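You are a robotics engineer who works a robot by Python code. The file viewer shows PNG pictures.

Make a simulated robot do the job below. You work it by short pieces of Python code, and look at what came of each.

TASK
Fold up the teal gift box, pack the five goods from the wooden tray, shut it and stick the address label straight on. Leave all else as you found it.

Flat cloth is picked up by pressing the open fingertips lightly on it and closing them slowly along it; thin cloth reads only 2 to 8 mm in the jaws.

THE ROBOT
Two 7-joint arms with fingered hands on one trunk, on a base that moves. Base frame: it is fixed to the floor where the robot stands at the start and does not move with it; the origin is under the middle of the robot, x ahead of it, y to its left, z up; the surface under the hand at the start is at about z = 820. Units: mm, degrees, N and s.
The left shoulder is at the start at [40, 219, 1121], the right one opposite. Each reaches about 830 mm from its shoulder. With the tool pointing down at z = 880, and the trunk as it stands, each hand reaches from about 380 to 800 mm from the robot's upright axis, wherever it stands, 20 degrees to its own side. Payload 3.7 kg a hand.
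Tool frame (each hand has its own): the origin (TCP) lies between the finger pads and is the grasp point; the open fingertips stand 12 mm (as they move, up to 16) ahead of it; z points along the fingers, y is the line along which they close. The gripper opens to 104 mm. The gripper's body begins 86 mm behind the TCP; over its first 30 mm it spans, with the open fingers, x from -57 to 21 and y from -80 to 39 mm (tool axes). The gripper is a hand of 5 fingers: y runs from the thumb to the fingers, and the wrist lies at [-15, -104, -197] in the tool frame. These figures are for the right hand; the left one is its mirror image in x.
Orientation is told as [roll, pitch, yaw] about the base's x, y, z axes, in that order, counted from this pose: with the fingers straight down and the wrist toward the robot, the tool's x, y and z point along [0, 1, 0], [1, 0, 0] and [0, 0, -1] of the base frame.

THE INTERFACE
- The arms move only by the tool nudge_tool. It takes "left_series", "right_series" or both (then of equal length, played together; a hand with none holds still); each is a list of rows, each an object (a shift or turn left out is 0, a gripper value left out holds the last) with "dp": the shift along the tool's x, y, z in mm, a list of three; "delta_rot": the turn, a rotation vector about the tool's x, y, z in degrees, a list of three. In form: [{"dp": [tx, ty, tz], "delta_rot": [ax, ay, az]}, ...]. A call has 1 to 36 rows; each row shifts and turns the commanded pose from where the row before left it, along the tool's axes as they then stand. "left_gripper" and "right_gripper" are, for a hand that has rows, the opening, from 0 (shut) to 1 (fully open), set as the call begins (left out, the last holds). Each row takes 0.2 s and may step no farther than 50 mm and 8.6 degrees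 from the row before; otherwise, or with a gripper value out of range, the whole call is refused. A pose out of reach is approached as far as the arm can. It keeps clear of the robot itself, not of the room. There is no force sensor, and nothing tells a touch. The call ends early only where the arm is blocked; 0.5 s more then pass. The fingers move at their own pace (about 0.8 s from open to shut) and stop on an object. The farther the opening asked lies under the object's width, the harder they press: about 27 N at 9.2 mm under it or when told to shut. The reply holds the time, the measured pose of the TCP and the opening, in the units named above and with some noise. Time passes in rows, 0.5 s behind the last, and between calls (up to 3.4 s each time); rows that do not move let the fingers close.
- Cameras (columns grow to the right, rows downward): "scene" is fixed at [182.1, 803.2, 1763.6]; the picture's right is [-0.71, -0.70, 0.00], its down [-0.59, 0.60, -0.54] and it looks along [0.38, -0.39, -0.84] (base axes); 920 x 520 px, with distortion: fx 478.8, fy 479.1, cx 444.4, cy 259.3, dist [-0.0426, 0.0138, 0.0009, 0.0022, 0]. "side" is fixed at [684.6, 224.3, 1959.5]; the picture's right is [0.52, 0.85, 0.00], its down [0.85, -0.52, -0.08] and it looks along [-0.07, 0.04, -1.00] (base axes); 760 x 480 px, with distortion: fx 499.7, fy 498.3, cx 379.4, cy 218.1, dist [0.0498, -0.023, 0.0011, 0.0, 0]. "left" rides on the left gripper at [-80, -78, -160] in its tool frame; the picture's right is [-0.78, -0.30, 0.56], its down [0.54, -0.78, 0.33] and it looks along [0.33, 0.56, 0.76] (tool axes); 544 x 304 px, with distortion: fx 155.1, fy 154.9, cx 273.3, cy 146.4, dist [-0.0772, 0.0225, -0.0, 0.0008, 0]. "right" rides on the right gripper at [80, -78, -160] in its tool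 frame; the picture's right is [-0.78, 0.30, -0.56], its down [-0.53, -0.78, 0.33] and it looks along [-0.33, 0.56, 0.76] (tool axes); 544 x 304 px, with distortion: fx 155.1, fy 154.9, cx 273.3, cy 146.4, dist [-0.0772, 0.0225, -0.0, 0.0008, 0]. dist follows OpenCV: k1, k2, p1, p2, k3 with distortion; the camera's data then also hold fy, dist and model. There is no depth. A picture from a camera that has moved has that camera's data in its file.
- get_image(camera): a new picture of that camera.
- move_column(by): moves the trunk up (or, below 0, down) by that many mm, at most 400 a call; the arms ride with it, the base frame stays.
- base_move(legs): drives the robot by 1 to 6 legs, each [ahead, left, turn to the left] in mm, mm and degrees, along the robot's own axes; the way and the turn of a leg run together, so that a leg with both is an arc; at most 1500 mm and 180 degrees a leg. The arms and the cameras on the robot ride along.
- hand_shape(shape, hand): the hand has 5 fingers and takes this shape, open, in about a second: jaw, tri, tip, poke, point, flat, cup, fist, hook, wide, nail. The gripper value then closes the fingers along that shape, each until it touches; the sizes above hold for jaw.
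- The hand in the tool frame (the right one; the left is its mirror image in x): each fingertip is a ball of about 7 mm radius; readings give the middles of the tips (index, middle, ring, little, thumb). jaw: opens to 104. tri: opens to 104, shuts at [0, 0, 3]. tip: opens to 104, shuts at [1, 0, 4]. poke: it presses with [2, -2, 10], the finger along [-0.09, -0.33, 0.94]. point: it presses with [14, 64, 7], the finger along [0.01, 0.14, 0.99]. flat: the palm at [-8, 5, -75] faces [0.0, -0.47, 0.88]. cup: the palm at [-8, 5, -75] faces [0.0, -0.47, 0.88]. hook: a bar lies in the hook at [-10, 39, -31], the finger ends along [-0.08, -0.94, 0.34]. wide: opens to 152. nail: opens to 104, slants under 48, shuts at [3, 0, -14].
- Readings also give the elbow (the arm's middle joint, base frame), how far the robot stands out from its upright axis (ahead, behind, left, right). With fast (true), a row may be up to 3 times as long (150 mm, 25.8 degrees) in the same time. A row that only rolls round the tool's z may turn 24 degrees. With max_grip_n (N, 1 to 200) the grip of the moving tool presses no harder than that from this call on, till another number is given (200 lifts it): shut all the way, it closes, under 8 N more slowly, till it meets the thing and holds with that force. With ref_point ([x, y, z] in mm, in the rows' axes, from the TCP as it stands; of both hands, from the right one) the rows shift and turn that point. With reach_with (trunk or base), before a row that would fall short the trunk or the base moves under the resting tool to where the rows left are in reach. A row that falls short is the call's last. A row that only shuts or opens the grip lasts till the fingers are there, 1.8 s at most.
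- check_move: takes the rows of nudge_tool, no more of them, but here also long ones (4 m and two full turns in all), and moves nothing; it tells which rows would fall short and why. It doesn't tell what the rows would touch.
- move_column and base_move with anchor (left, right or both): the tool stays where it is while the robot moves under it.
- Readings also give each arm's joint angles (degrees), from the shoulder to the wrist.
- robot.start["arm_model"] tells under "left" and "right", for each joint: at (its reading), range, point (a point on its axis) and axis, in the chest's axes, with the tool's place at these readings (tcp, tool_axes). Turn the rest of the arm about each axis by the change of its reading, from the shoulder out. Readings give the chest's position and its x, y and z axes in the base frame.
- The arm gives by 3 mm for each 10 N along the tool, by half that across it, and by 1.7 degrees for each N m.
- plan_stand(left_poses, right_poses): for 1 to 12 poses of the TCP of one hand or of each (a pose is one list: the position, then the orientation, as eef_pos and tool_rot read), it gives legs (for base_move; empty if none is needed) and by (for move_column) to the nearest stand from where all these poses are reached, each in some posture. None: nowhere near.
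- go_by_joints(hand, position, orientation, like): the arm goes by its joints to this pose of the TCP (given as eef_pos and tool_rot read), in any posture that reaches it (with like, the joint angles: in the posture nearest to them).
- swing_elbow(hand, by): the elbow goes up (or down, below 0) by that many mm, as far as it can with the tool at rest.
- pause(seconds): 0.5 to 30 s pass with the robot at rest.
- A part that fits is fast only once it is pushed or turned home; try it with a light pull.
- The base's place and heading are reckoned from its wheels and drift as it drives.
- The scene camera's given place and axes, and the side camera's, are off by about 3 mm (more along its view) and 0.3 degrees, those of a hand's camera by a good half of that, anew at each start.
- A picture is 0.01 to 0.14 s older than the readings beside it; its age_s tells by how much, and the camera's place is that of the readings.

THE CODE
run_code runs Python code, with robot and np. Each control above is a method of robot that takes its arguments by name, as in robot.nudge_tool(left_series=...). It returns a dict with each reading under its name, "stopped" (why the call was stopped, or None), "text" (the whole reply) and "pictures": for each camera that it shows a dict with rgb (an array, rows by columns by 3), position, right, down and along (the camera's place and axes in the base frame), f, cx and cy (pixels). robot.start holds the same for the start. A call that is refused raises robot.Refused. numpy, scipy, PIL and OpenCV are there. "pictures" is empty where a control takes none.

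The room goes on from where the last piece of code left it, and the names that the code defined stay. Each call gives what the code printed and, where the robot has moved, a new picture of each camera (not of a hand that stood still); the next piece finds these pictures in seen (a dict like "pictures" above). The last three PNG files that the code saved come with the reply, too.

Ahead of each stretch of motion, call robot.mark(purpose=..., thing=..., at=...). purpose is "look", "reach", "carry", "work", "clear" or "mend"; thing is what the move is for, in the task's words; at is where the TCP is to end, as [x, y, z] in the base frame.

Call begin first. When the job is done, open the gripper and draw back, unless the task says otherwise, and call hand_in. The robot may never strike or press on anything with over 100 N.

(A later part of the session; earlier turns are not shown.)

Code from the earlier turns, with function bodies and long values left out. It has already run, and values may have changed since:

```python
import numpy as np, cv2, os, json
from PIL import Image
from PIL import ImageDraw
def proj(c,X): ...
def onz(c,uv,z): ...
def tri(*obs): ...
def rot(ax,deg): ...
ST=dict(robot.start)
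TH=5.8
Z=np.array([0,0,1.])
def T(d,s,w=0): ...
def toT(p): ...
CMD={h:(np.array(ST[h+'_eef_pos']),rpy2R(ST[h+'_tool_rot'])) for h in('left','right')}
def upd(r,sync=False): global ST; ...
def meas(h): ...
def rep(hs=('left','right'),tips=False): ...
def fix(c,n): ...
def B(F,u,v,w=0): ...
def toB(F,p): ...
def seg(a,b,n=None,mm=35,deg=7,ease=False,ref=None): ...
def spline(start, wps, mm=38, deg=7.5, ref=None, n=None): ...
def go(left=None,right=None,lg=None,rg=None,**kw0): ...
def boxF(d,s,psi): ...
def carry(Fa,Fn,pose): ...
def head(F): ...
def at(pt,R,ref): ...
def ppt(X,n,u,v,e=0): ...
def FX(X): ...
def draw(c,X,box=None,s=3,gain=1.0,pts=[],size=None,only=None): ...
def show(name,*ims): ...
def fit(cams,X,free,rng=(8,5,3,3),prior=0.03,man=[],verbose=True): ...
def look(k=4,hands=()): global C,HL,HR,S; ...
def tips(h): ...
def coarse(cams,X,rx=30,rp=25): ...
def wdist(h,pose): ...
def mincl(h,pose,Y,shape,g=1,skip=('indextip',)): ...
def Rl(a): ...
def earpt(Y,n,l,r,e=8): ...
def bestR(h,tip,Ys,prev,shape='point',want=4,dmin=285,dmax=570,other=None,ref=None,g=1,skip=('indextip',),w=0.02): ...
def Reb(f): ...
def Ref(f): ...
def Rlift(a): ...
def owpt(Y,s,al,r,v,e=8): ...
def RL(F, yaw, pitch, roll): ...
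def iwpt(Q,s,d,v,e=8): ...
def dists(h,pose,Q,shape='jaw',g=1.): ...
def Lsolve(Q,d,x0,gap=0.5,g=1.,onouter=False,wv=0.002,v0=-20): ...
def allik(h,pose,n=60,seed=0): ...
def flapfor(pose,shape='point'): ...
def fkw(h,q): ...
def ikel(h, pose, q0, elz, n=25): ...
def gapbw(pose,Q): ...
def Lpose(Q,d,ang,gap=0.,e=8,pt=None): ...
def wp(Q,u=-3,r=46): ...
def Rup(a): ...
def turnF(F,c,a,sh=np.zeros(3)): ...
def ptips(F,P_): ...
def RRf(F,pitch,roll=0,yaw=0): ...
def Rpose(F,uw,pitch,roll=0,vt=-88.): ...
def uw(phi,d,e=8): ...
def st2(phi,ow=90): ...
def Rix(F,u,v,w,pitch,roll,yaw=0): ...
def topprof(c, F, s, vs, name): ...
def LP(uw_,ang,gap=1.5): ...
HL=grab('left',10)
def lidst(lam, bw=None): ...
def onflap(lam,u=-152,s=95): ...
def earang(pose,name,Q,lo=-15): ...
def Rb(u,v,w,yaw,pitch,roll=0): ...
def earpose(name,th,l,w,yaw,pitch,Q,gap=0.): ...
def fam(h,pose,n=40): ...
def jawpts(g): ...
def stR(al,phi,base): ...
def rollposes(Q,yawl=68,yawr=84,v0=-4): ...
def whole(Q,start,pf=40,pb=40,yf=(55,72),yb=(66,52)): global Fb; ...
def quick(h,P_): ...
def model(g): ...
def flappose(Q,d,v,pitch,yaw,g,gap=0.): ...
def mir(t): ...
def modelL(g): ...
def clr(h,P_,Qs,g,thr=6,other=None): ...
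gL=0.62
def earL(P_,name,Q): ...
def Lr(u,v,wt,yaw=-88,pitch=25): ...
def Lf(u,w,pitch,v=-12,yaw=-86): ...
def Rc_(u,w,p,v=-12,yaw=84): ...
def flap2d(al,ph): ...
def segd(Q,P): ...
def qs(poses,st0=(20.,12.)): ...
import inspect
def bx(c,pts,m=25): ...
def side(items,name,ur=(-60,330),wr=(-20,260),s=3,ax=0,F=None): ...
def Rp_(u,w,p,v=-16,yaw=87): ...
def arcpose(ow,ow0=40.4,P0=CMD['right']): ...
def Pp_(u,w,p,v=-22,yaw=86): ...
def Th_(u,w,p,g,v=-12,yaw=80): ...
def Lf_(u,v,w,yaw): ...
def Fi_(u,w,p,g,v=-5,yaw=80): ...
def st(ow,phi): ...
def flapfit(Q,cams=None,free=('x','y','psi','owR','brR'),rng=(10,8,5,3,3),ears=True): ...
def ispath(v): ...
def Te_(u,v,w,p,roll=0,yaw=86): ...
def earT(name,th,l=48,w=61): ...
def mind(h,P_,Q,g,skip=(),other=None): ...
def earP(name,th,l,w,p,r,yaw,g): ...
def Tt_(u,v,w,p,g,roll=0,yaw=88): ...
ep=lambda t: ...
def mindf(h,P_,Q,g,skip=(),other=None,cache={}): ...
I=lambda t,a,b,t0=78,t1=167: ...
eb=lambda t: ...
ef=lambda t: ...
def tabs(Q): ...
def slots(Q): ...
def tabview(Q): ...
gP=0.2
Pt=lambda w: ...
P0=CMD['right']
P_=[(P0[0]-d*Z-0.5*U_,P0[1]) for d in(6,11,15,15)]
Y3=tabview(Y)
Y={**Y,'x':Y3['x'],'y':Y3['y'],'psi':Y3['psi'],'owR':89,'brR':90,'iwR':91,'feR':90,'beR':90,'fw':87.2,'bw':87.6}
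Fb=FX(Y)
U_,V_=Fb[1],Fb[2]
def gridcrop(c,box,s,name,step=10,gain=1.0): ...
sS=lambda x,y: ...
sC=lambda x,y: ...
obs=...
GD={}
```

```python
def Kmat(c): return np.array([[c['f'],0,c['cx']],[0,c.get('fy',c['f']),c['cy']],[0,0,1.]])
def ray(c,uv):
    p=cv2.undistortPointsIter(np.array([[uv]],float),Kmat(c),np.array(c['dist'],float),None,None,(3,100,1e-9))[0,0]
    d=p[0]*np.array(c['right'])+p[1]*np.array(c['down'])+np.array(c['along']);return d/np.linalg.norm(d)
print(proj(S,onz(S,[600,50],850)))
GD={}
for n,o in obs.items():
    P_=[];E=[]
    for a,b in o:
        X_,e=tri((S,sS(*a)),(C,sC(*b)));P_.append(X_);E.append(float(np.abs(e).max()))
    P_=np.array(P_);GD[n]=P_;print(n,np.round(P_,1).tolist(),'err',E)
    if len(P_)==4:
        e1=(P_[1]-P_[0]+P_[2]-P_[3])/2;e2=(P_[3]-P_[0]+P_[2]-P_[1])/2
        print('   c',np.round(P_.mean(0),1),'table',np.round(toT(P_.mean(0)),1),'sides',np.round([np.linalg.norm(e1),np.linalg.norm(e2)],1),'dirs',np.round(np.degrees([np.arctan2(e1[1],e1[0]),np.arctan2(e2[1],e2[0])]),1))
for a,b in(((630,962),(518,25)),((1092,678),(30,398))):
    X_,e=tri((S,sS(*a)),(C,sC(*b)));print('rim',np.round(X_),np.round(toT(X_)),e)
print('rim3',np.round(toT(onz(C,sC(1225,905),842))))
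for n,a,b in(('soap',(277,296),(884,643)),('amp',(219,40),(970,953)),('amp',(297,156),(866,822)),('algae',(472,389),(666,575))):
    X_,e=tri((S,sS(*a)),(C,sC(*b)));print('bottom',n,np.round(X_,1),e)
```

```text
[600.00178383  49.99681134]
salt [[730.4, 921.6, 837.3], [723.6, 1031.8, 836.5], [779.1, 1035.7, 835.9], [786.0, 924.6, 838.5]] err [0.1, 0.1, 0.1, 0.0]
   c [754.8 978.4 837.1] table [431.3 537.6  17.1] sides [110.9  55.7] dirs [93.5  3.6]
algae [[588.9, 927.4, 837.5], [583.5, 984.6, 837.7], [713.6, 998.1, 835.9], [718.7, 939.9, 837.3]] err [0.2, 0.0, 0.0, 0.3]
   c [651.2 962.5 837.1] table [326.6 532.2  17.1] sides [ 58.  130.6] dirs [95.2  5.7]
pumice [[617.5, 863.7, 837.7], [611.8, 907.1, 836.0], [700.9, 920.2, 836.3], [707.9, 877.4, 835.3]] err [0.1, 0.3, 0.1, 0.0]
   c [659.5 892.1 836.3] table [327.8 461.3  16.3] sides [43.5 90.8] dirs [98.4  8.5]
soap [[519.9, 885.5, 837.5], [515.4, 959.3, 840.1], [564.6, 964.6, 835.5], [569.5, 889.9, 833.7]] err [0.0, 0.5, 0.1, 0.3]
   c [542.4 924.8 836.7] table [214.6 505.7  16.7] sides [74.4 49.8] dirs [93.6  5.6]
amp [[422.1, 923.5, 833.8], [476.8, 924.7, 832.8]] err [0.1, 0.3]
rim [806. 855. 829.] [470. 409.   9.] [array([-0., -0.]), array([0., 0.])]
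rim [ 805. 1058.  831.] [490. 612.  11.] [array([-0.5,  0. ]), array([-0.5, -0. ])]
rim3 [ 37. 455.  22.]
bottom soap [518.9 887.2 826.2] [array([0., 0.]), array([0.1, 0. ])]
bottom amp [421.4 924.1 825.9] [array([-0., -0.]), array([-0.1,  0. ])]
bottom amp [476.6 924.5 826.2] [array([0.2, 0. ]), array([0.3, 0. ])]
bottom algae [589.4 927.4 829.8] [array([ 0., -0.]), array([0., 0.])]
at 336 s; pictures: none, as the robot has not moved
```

```python
FT=boxF(0,0,0)  # table frame as a box frame: u=-s, v=depth
def Tp(d,s,w,yaw=0,pitch=0,roll=0): return (T(d,s,w),RRf(FT,pitch,roll,yaw))
print(T(0,0,0),toT(CMD['right'][0]),toT(CMD['left'][0]))
R0=CMD['right']
RP=spline(R0,[(R0[0]+30*Z,R0[1]),Tp(45,-90,150,40,16),Tp(20,-270,170,20,18)],mm=38,deg=7)
gW=0.36
L0=CMD['left'];Lw=Lf_(10,-80,57,0)
LP=spline(L0,[(L0[0]+30*Z,L0[1]),Lf_(-16,-22,85,-20),Lf_(-6,-48,108,-10),Lf_(8,-76,96,-1),Lw],mm=24,deg=7)
print(len(RP),len(LP),quick('right',RP),quick('left',LP),round(wdist('right',RP[-1])))
print([(round(d[0]),d[1]) for d in [mindf('left',p,Y,gW) for p in LP]]);print([round(mindf('left',p,Y,gL)[0]) for p in LP]);print([round(mindf('right',p,Y,gP)[0]) for p in RP])
Fn=boxF(205,175,0);Ln=carry(Fb,Fn,Lw);TN=seg(Lw,Ln,mm=20,deg=5,ease=True);print(len(TN),quick('left',LP+TN),toT(Lw[0]),toT(Ln[0]))
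```

```text
[380. 400. 820.] [60.38276618  4.80153477 84.42406874] [161.76710691 132.14469412   4.5       ]
9 9 every row is in reach every row is in reach 303
[(13, 'middletip-fl'), (22, 'little-lid'), (26, 'thumb-fw'), (24, 'thumb-fw'), (19, 'thumbtip-fw'), (16, 'thumbtip-fw'), (16, 'thumbtip-fw'), (16, 'thumbtip-fw'), (18, 'thumbtip-fw')]
[13, 17, 17, 13, 14, 20, 28, 29, 23]
[29, 19, 0, 1, 26, 52, 84, 99, 99]
9 every row is in reach [ 89.37160244 150.66443762  57.        ] [125. 165.  57.]
at 336 s; pictures: scene, side
```

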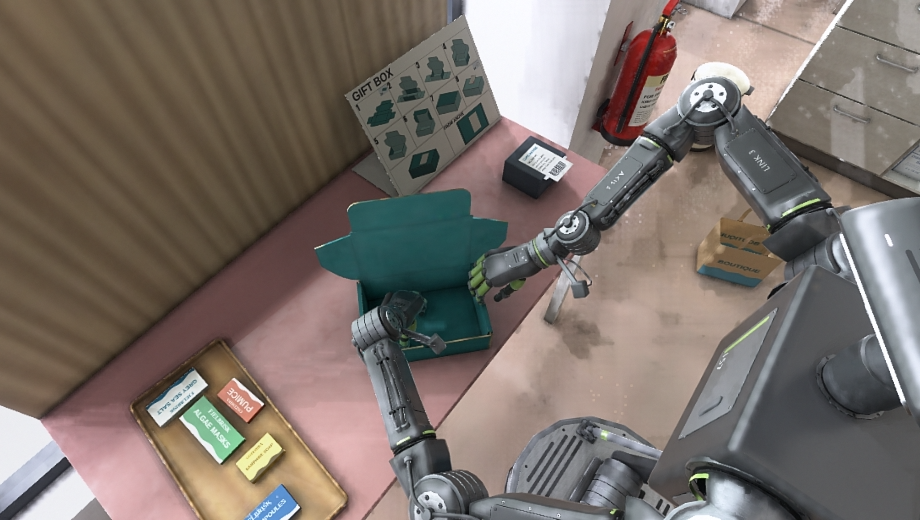

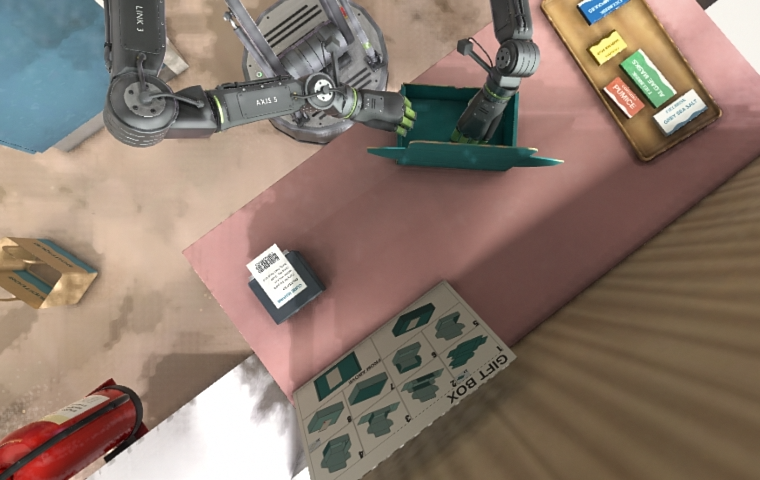

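```python
RP1=spline(R0,[(R0[0]+25*Z,R0[1]),(B(Fb,165,-25,135),RRf(Fb,20,0,86))],n=5)
LP1=spline(L0,[(L0[0]+30*Z,L0[1]),Lf_(-16,-22,85,-20),Lf_(-6,-48,110,-10)],n=5)
print(quick('right',RP1),quick('left',LP1),[round(mindf('right',p,Y,gP)[0]) for p in RP1],[round(mindf('left',p,Y,gL)[0]) for p in LP1])
robot.mark(purpose='clear',thing='gift box',at=[float(x) for x in LP1[-1][0]])
go(left=LP1,right=RP1);rep()
look(10,('left','right'))
Y3=fit([S,C,HR],Y,['x','y','psi','owR','owL','fw','bw','lid'],rng=(4,3,3))
sl=lambda Q,s:[ppt(Q,'fl',s*119,v,1) for v in(-58,-26,26,58)]
def around(c,P_,m=14,size=520,gain=1.8,mark=True):
    return draw(c,Y3,box=bx(c,np.array(P_),m),size=size,only=[],gain=gain,pts=P_ if mark else [])
show('a.png',around(HR,sl(Y3,-1),18,gain=2.4),around(HL,sl(Y3,-1),18,gain=2.2))
show('b.png',around(HL,sl(Y3,1),18,size=400),around(C,sl(Y3,1),12,size=400),around(S,sl(Y3,-1),14,size=400),around(S,sl(Y3,1),14,size=400))
```

```text
every row is in reach every row is in reach [7, 21, 33, 42, 50] [15, 18, 15, 12, 19]
t 338.4 stopped None
left [488.8 553.7 929.6] [-0.1, -0.3, -45.7] err [-0.2  0.3 -0.4] [-0.3 -0.1 -0.2] w 64.1 q [ 56  35 -54  94  66 -67  -6]
right [405.8 401.1 954.5] [-0.1, -20.2, 50.8] err [-2.7  0.3 -0.5] [ 0.1 -0.2  0.2] w 21.4 q [ 100   44 -124  127   10  -34   88]
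{'x': (524.9, 0.1), 'y': (520.6, 0.1), 'psi': (-35.7, 0.0), 'owR': (87.9, 0.1), 'owL': (89.1, 0.1), 'fw': (87.5, 0.2), 'bw': (86.8, 0.2), 'lid': (-0.6, 0.3)} n [313, 325, 196] med 0.32 table [156.3 105.3]
at 338 s; pictures: scene, right, left, side, a.png, b.png
```

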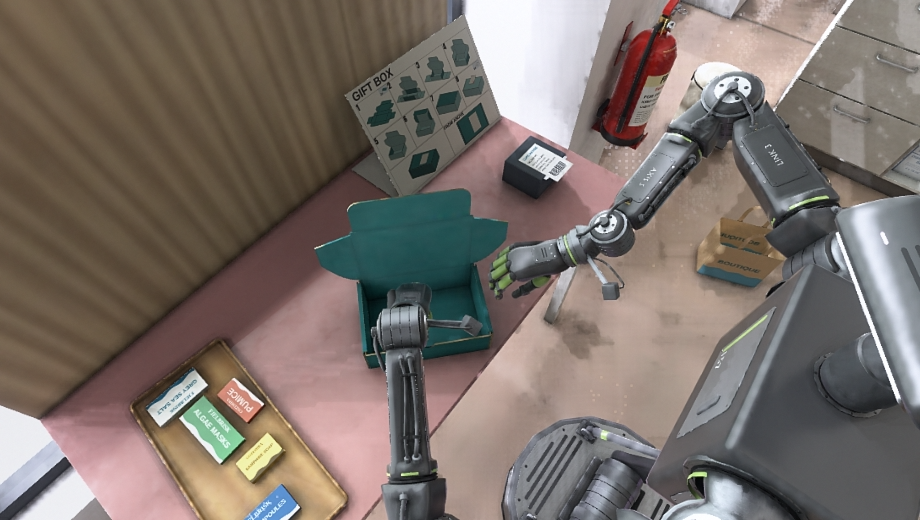

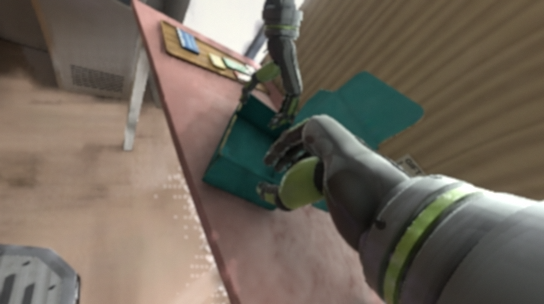

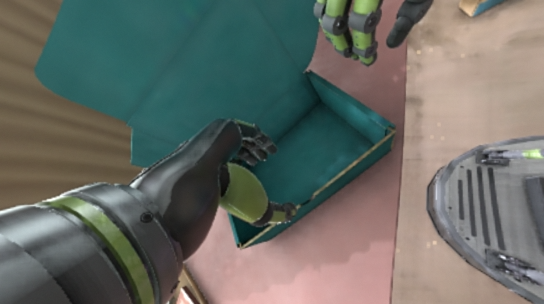

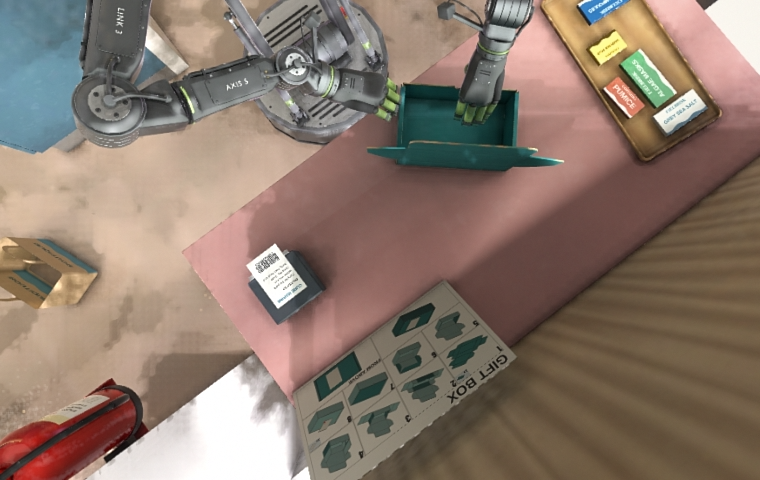

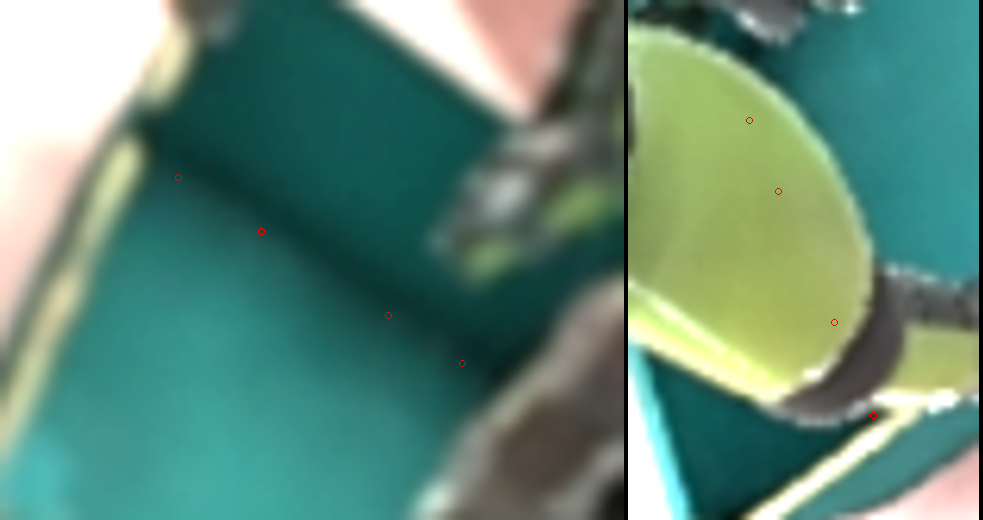

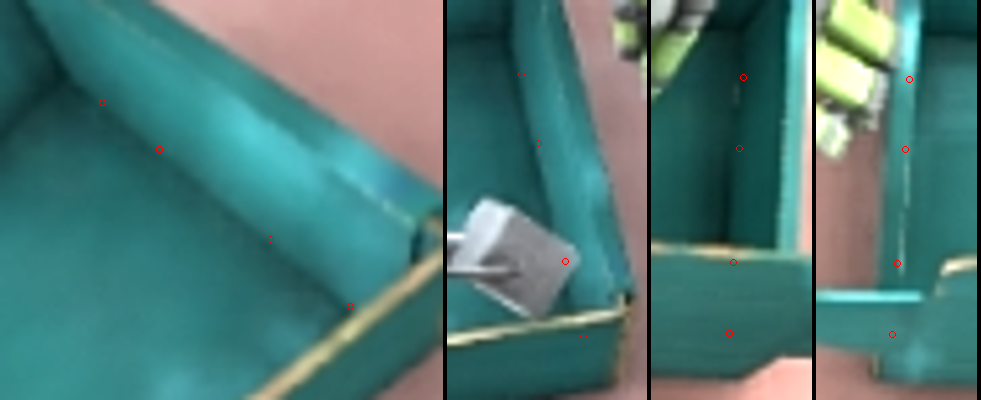

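```python
look(20)
def enh(c,box,s,lo=20,hi=170):
    x0,y0,x1,y1=box;im=np.clip((c['rgb'][y0:y1,x0:x1].astype(float)-lo)*255/(hi-lo),0,255).astype(np.uint8)
    return np.array(Image.fromarray(im).resize((int((x1-x0)*s),int((y1-y0)*s)),Image.BICUBIC))
show('a.png',enh(S,[390,80,425,170],9,0,150),enh(S,[490,80,530,170],9,0,150),enh(S,[490,80,530,170],9,0,70))
show('b.png',enh(C,[345,270,400,375],7,0,160),enh(C,[460,255,510,360],7,0,160))
```

```text
at 338 s; pictures: a.png, b.png
```

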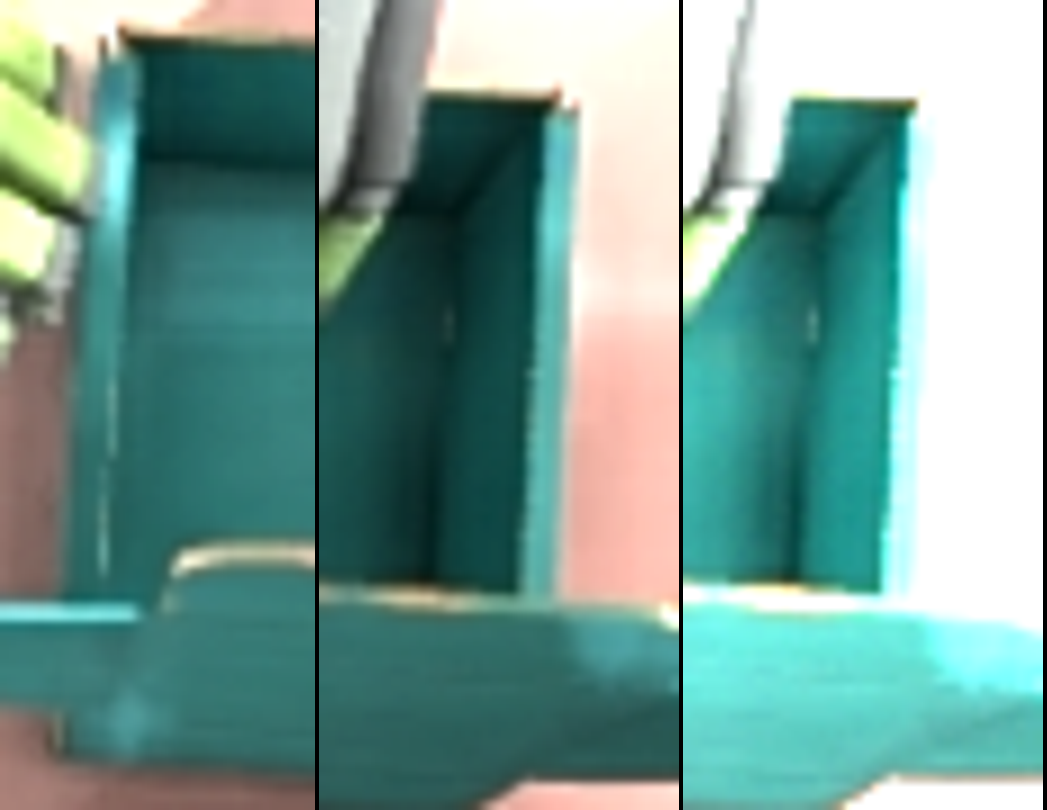

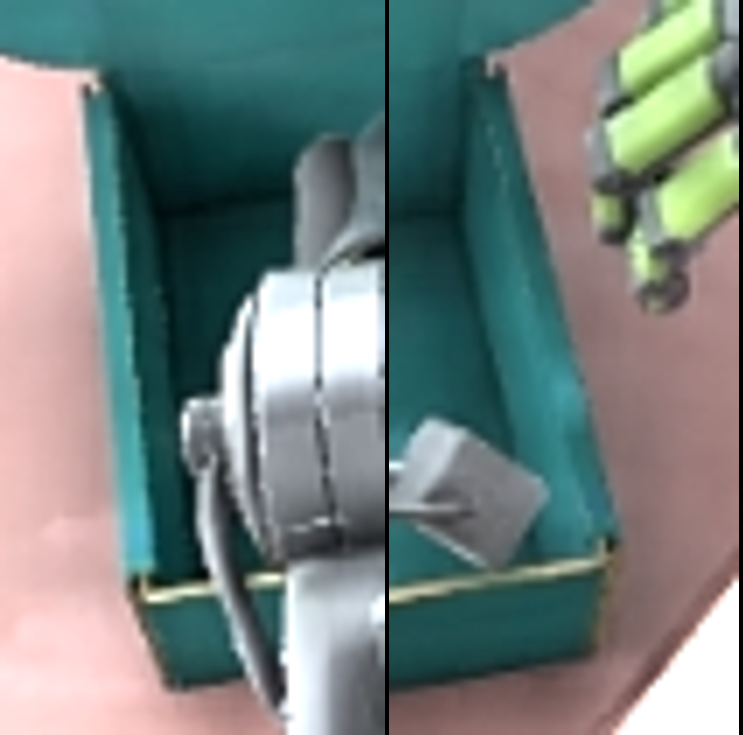

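```python
Y={**Y,**{k:Y3[k] for k in('x','y','psi','fw','bw','lid')},'owR':88.5};Fb=FX(Y);hb=head(Fb);U_,V_=Fb[1],Fb[2]
Lw=Lf_(10,-80.5,57,0)
LP2=spline(CMD['left'],[Lf_(8,-76,98,-1),Lw],mm=20,deg=7)
RP2=spline(CMD['right'],[Tp(-5,-130,160,36,19),Tp(20,-270,170,20,18)],n=max(len(LP2),7))
print(quick('right',RP2),quick('left',LP2),[round(mindf('right',p,Y,gP)[0]) for p in RP2],[round(mindf('left',p,Y,gW)[0]) for p in LP2])
assert min(mindf('right',p,Y,gP)[0] for p in RP2)>15
robot.mark(purpose='reach',thing='front wall of the gift box',at=[float(x) for x in Lw[0]])
go(left=LP2,right=RP2,lg=gW)
go(left=[Lw],lg=0.);rep(('left',));print(ST['left_fingertips'])
look(3);Y3=fit([S,C],Y,['x','y','psi','fw','bw','lid'],rng=(6,4,3))
```

```text
every row is in reach every row is in reach [42, 34, 55, 79, 99, 99, 99] [19, 17, 17, 18]
t 342.9 stopped None
left [453.4 558.8 877.2] [-0.1, -0.1, -35.8] err [-0.2 -0.6  0.2] [-0.1 -0.  -0.1] w 0.0 q [ 47  40 -56 102  53 -62  10]
[[-3.8, 3.3, 4.6], [10.3, 4.4, 1.8], [26.4, 3.4, 1.5], [42.8, 1.9, -12.3], [0.4, -8.7, 3.7]]
{'x': (524.1, 0.1), 'y': (520.8, 0.1), 'psi': (-35.2, 0.0), 'fw': (87.1, 0.2), 'bw': (86.7, 0.2), 'lid': (-0.6, 0.3)} n [371, 255] med 0.35 table [155.5 105.6]
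at 343 s; pictures: scene, right, left, side
```

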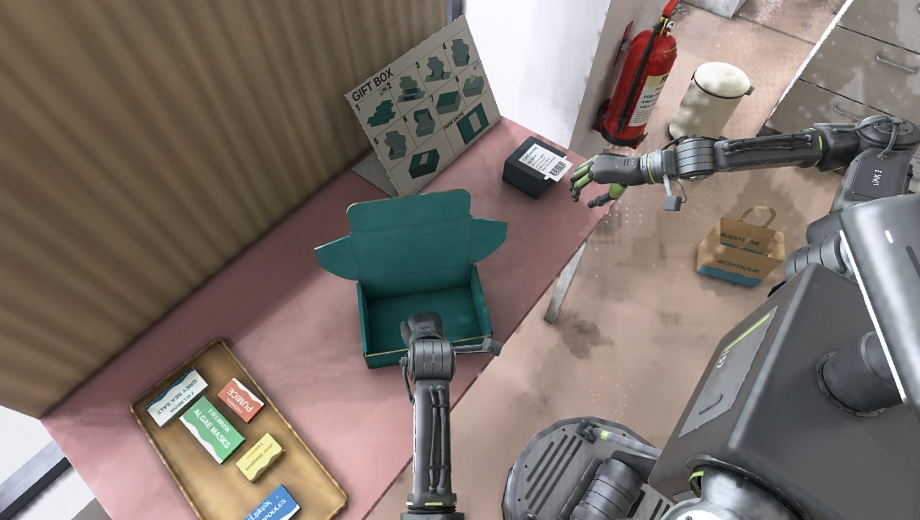

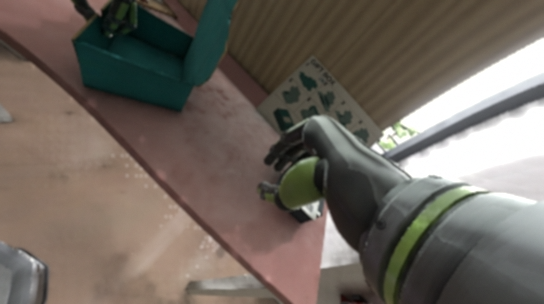

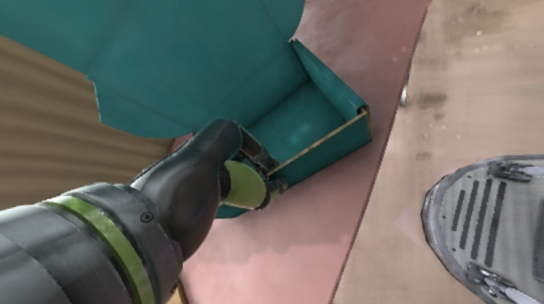

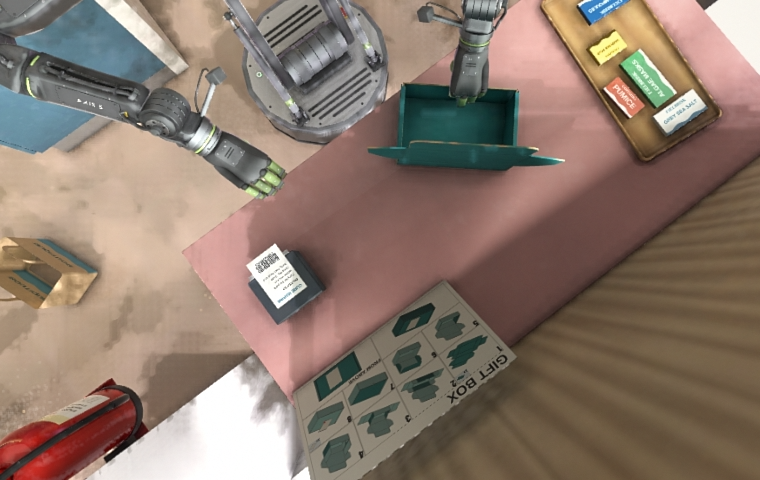

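```python
Y={**Y,**{k:Y3[k] for k in('x','y','psi')}};Fb=FX(Y)
Fn=boxF(205,150,0);Ln=carry(Fb,Fn,CMD['left']);TN=seg(CMD['left'],Ln,n=9,ease=True);print(quick('left',TN))
robot.mark(purpose='carry',thing='gift box',at=[float(x) for x in Ln[0]])
go(left=TN);rep(('left',))
look(4);Q={**Y,'x':Fn[0][0],'y':Fn[0][1],'psi':TH};Q=coarse([S,C],Q,10,6)
Y3=fit([S,C],Q,['x','y','psi','fw','bw','lid'],rng=(8,5,3,3))
show('a.png',draw(S,Y3,size=500,gain=1.3),draw(C,Y3,size=500,gain=1.3))
```

```text
every row is in reach
t 345.4 stopped None
left [490.8 553.8 877.2] [-0.4, 0.0, 5.3] err [0.5 1.  0.2] [-0.4 -0.  -0.1] w 0.0 q [ 45  26 -54 100  22 -82  53]
{'x': (566.9, 0.1), 'y': (574.1, 0.1), 'psi': (8.6, 0.0), 'fw': (87.7, 0.2), 'bw': (85.5, 0.2), 'lid': (-0.0, 0.2)} n [274, 306] med 0.35 table [203.5 154.3]
at 345 s; pictures: scene, left, side, a.png
```

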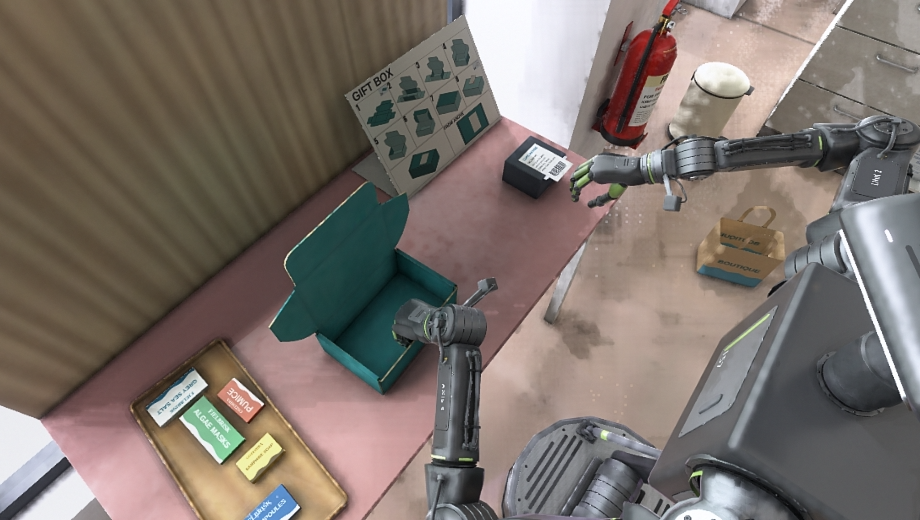

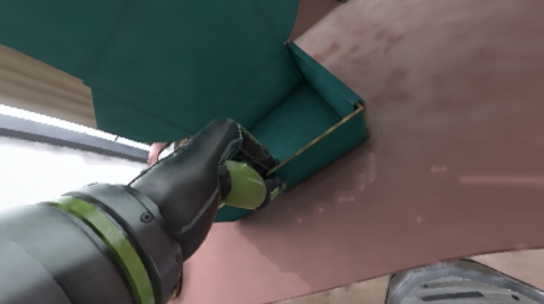

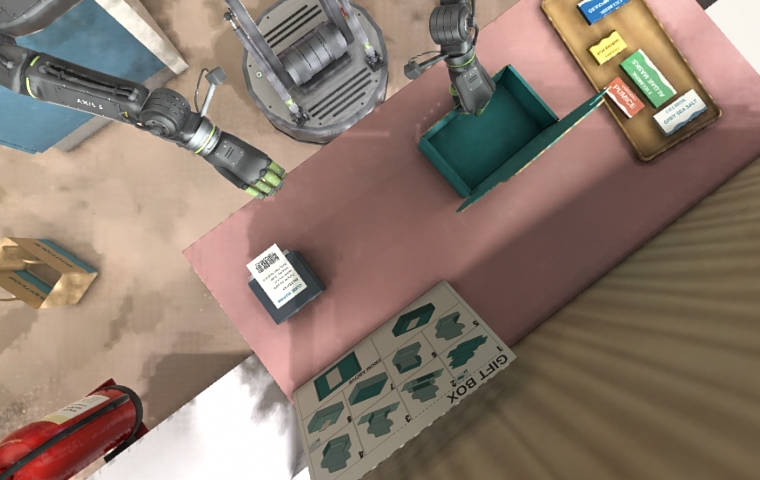

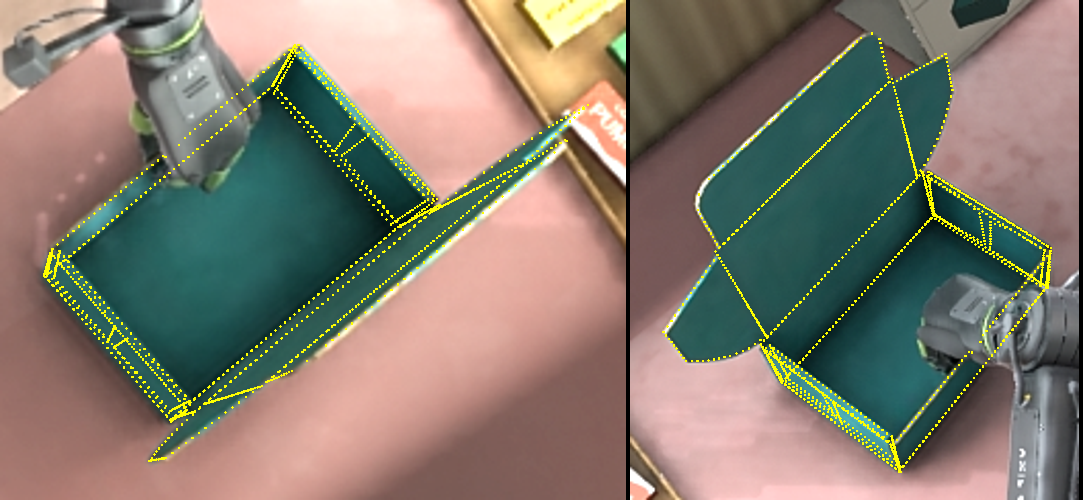

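```python
Y={**Y,**{k:Y3[k] for k in('x','y','psi','fw','bw','lid')}};Fb=FX(Y);hb=head(Fb);U_,V_=Fb[1],Fb[2]
gB=0.58;thL=mir(jawpts(gB)[2]);print(thL)
Pb_=lambda w:at(B(Fb,-121.5,-50,w),RRf(Fb,1,0,4.3),thL)
L0=CMD['left']
P_=spline(L0,[(L0[0]+22*Z,L0[1]),(B(Fb,-8,-76,108),RRf(Fb,0,0,0)),(B(Fb,-85,-35,120),RRf(Fb,1,0,3)),Pb_(104),Pb_(96)],mm=26)
print(len(P_),quick('left',P_),[round(mindf('left',p,Y,gB)[0]) for p in P_])
print(np.round(toB(Fb,Pb_(96)[0]+Pb_(96)[1]@mir(jawpts(gB)[0])),1))
assert min(mindf('left',p,Y,gB)[0] for p in P_[:-1])>7
robot.mark(purpose='work',thing='top of the left side wall of the gift box',at=[float(x) for x in Pb_(84)[0]])
go(left=[L0]+P_,lg=gB);rep(('left',));print([np.round(toB(Fb,t),1) for t in tips('left')])
look(4,('left',));Y3=fit([S,C],Y,['x','y','psi','owL'],rng=(5,3,3))
show('a.png',draw(HL,Y3,box=[170,80,400,280],s=4,gain=1.5,only=['brL'],pts=tips('left')))
```

```text
[ -0.   -37.67   2.3 ]
8 every row is in reach [27, 32, 32, 28, 28, 27, 21, 4]
[-121.3   24.9   96.1]
t 348.8 stopped None
left [536.5 696.  920.2] [-0.3, -0.7, 12.9] err [0.5 0.9 1.2] [-0.4  0.2  0. ] w 59.7 q [ 49  37 -45  91  32 -77  43]
[array([-122.4,   25.6,   96.9]), array([-139.1,   23.5,   97.1]), array([-154.8,   23.5,  100.6]), array([-170.3,   23.9,  113.4]), array([-121.1,  -50.2,   97.1])]
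{'x': (565.0, 0.1), 'y': (573.1, 0.1), 'psi': (8.7, 0.0), 'owL': (89.7, 0.2)} n [268, 245] med 0.28 table [201.6 153.5]
at 349 s; pictures: scene, left, side, a.png
```

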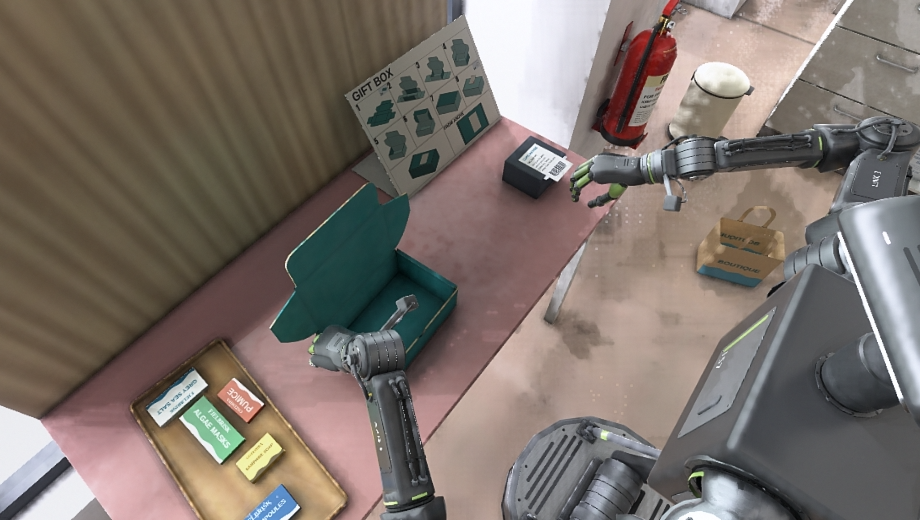

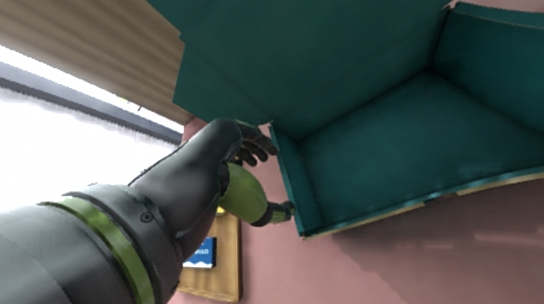

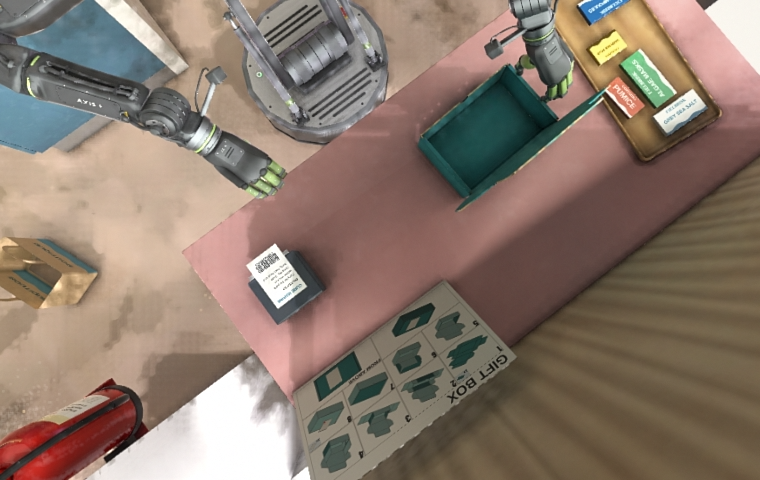

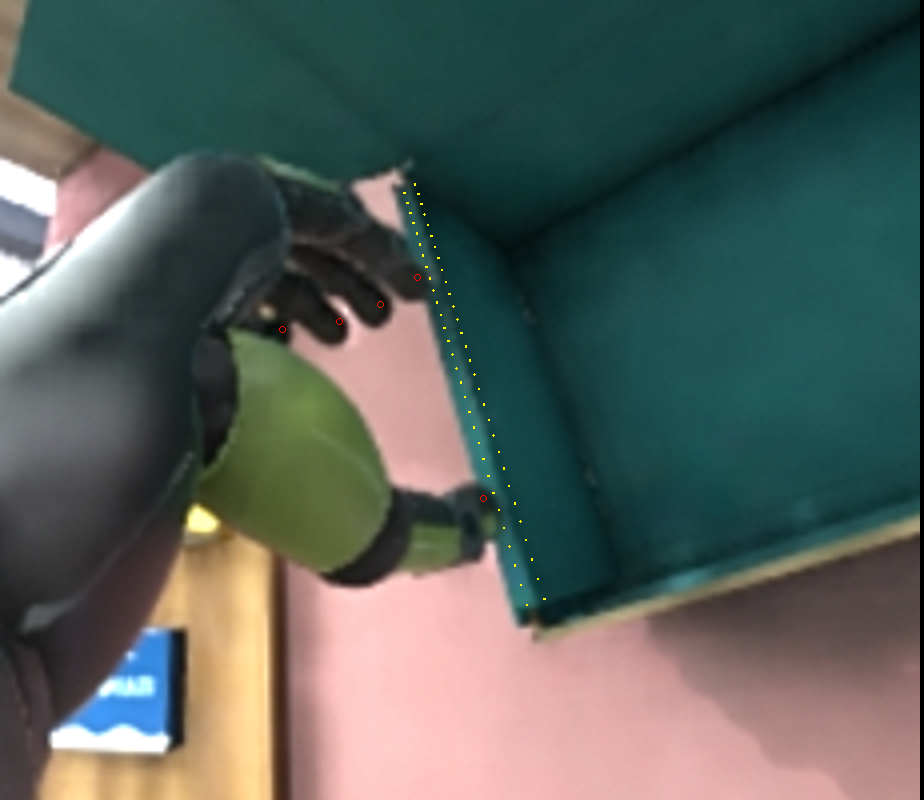

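```python
Y={**Y,**{k:Y3[k] for k in('x','y','psi')},'owL':89.7};Fb=FX(Y);hb=head(Fb);U_,V_=Fb[1],Fb[2]
look(10,('left',));i0=enh(HL,[280,130,340,235],7,0,110);s0=enh(S,[495,60,570,135],7,0,130)
P0=CMD['left'];P_=[(P0[0]-d*Z+0.8*U_,P0[1]) for d in(6,11,14,14)]
go(left=P_);rep(('left',));print([np.round(toB(Fb,t),1) for t in tips('left')])
look(10,('left',));show('a.png',i0,enh(HL,[280,130,340,235],7,0,110));show('b.png',s0,enh(S,[495,60,570,135],7,0,130))
```

```text
t 349.7 stopped None
left [536.7 693.9 915.1] [-0.5, -0.5, 12.9] err [ 0.6 -0.4 10.1] [-0.6  0.4  0. ] w 61.5 q [ 49  36 -45  90  32 -77  43]
[array([-120.9,   27.6,   91.7]), array([-137.6,   25.6,   91.8]), array([-153.3,   25.6,   95.3]), array([-168.9,   26. ,  108. ]), array([-120.7,  -48.1,   92.2])]
at 350 s; pictures: scene, left, side, a.png, b.png
```

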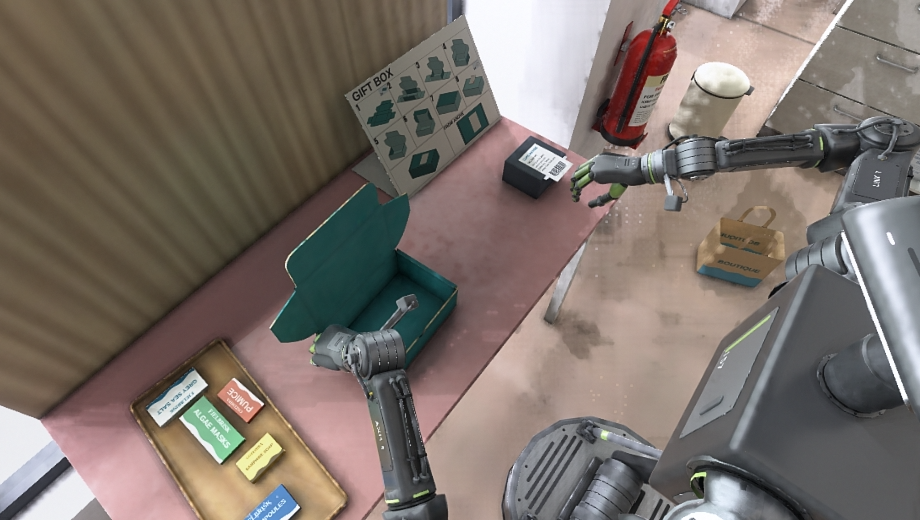

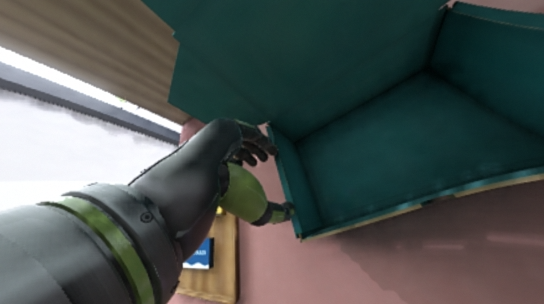

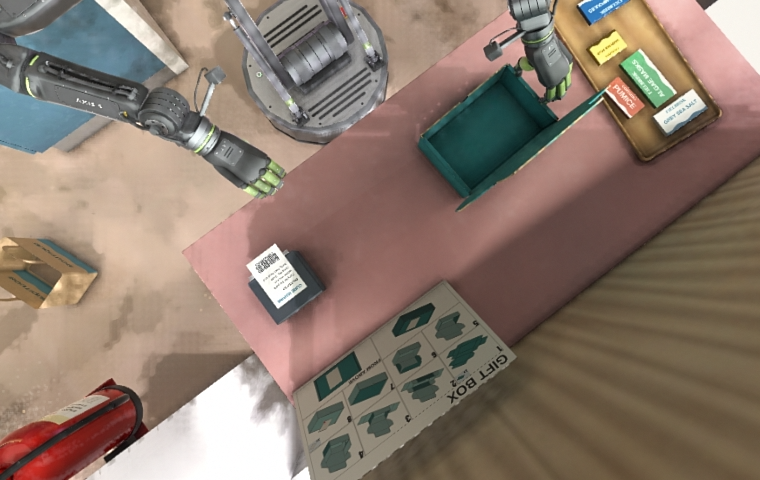

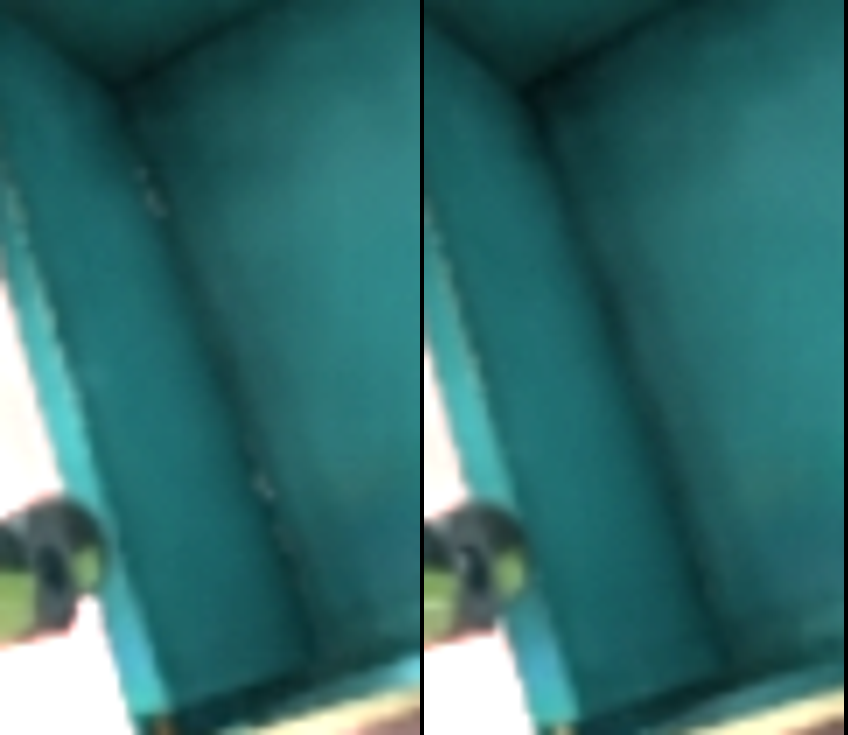

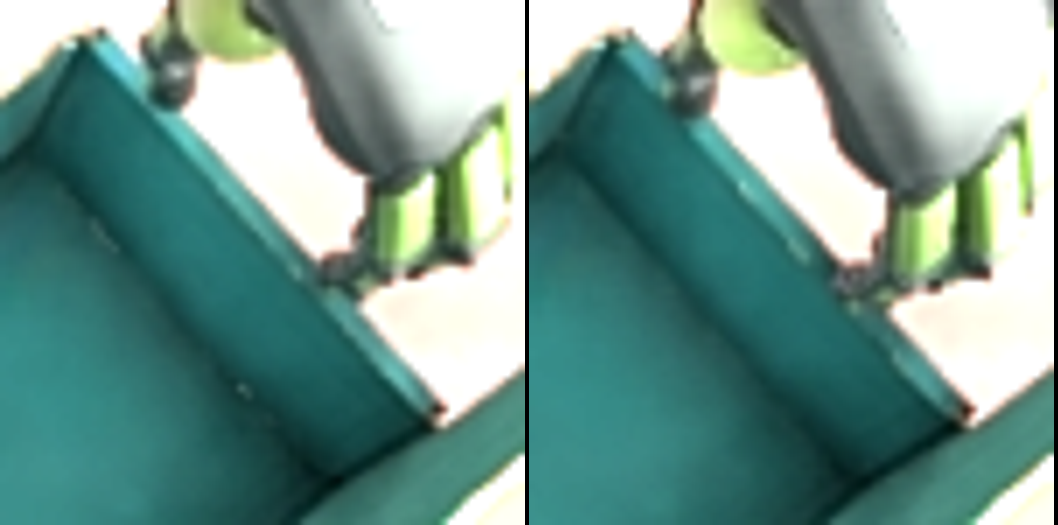

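```python
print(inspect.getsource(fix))
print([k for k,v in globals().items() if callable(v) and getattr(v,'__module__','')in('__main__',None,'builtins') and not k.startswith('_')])
print(toT([-33.6,397.4,0]))
L0=CMD['left'];LH=spline(L0,[(L0[0]+32*Z,L0[1]),Tp(150,335,125,6),Tp(130,350,130,6)],mm=30)
print(len(LH),quick('left',LH),[round(mindf('left',p,Y,gB)[0]) for p in LH])
sh=T(162,151,0)-T(0,0,0)
print([round(mindf('left',(LH[-1][0]+t*sh,LH[-1][1]),Y,gB)[0]) for t in np.linspace(0,1,8)],[round(mindf('right',(CMD['right'][0]+t*sh,CMD['right'][1]),Y,gP)[0]) for t in np.linspace(0,1,8)])
```

```text
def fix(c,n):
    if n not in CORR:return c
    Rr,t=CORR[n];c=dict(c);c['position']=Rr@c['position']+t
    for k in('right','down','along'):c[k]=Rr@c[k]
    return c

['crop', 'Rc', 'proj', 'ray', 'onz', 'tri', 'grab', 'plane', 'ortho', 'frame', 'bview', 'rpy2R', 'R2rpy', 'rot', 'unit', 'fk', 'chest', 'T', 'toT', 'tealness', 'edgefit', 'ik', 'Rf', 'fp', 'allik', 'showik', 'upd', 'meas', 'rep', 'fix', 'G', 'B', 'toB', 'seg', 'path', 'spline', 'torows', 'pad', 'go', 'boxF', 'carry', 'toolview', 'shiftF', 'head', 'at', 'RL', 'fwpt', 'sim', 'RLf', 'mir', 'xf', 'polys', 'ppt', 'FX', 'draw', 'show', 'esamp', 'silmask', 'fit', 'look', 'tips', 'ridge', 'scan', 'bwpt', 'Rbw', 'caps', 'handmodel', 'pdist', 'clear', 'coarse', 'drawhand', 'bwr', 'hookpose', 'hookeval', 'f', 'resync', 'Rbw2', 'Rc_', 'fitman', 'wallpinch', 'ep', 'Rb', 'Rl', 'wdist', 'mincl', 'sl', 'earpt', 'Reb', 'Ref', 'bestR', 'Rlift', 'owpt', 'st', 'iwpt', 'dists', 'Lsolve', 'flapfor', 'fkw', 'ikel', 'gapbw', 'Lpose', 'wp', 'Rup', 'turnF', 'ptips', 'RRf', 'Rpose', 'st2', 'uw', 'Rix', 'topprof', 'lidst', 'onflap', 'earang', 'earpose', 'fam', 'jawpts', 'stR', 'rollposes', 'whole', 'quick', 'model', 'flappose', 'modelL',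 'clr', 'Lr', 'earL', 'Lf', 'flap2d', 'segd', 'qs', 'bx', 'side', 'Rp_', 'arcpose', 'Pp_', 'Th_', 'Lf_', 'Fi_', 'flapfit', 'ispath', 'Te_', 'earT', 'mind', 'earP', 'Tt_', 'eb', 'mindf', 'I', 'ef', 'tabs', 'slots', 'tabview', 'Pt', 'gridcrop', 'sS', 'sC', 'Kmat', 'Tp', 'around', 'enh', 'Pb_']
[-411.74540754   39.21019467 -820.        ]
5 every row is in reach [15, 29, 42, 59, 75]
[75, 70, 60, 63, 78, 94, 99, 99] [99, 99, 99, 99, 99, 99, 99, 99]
at 350 s; pictures: scene, side
```

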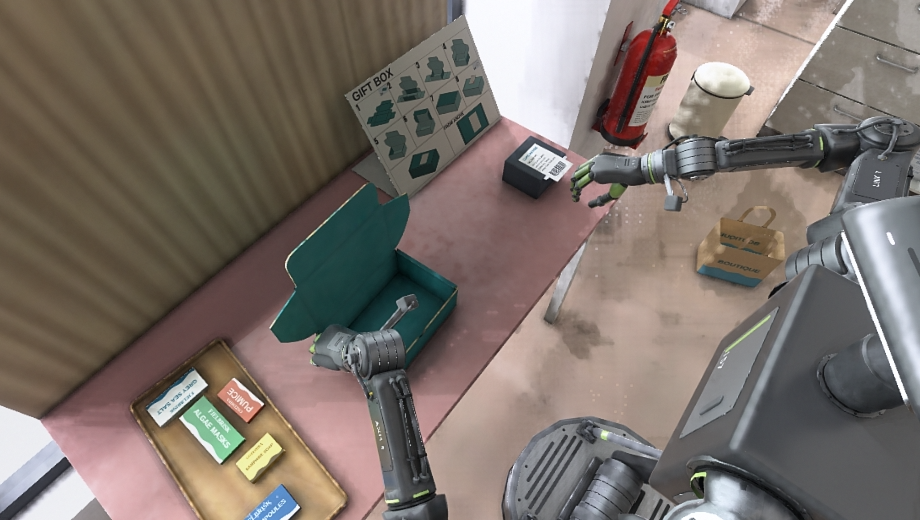

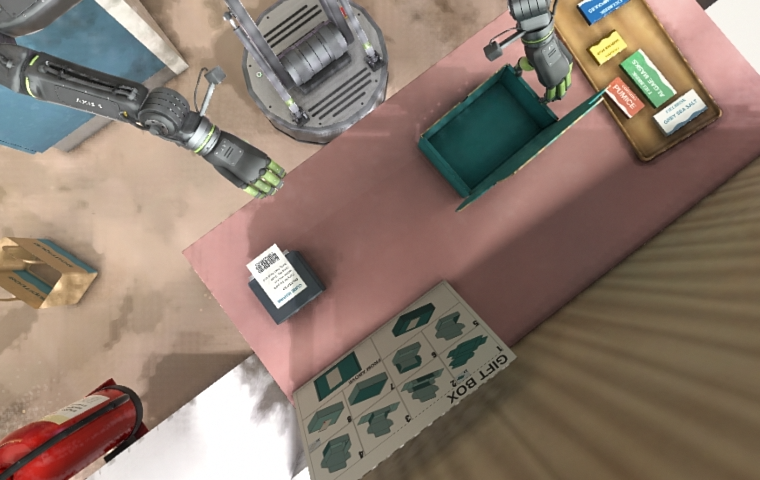

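```python
robot.mark(purpose='reach',thing='goods in the wooden tray',at=[float(x) for x in LH[-1][0]+sh])
go(left=LH);rep();look(10,('left','right'));Sb,Cb,HLb,HRb=S,C,HL,HR;mLb,mRb=meas('left'),meas('right');STb=dict(ST)
show('a.png',s0,enh(S,[495,60,570,135],7,0,130))
r=upd(robot.base_move(legs=[[162,151,0]]));print(r['stopped'],ST['robot x, y, heading'],ST['stands out'])
# carry the commanded poses along with the base
def basepose(s):
    x,y,h=s['robot x, y, heading'];return np.array([x,y,0.]),rot(Z,h)
(pa,Ra),(pb,Rb_)=basepose(STb),basepose(ST);Rr=Rb_@Ra.T
for h in('left','right'):CMD[h]=(pb+Rr@(CMD[h][0]-pa),Rr@CMD[h][1])
rep();look(10,('left','right'))
show('b.png',draw(HL,Y,box=[0,0,544,304],s=2.5,gain=1.2,pts=list(np.vstack(list(GD.values())))))
```

```text
t 351.3 stopped None
left [473.6 761.4 948.6] [-0.3, -0.1, 11.6] err [-0.4  0.1 -1.4] [-0.3 -0.2 -0.2] w 61.8 q [ 44  53 -38 103  43 -78  40]
right [425.7 135.6 988.3] [0.2, -18.0, 25.9] err [-1.5  2.2 -1.7] [0.2 0.1 0.2] w 21.4 q [ 107   93 -120  129   52  -30   36]
None [114.9, 561.6, 5.9] [609.0, 312.0, 544.0, 604.0]
t 353.6 stopped None
left [621.2 929.5 948.2] [-0.2, 0.0, 11.7] err [-1.8  4.8 -1.8] [-0.2 -0.  -0. ] w 61.8 q [ 44  53 -38 103  43 -78  40]
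right [572.3 301.1 988. ] [0.2, -18.2, 25.9] err [-2.8  4.3 -2. ] [ 0.3 -0.1  0.3] w 21.4 q [ 107   93 -120  130   51  -30   36]
at 354 s; pictures: scene, right, left, side, a.png, b.png
```

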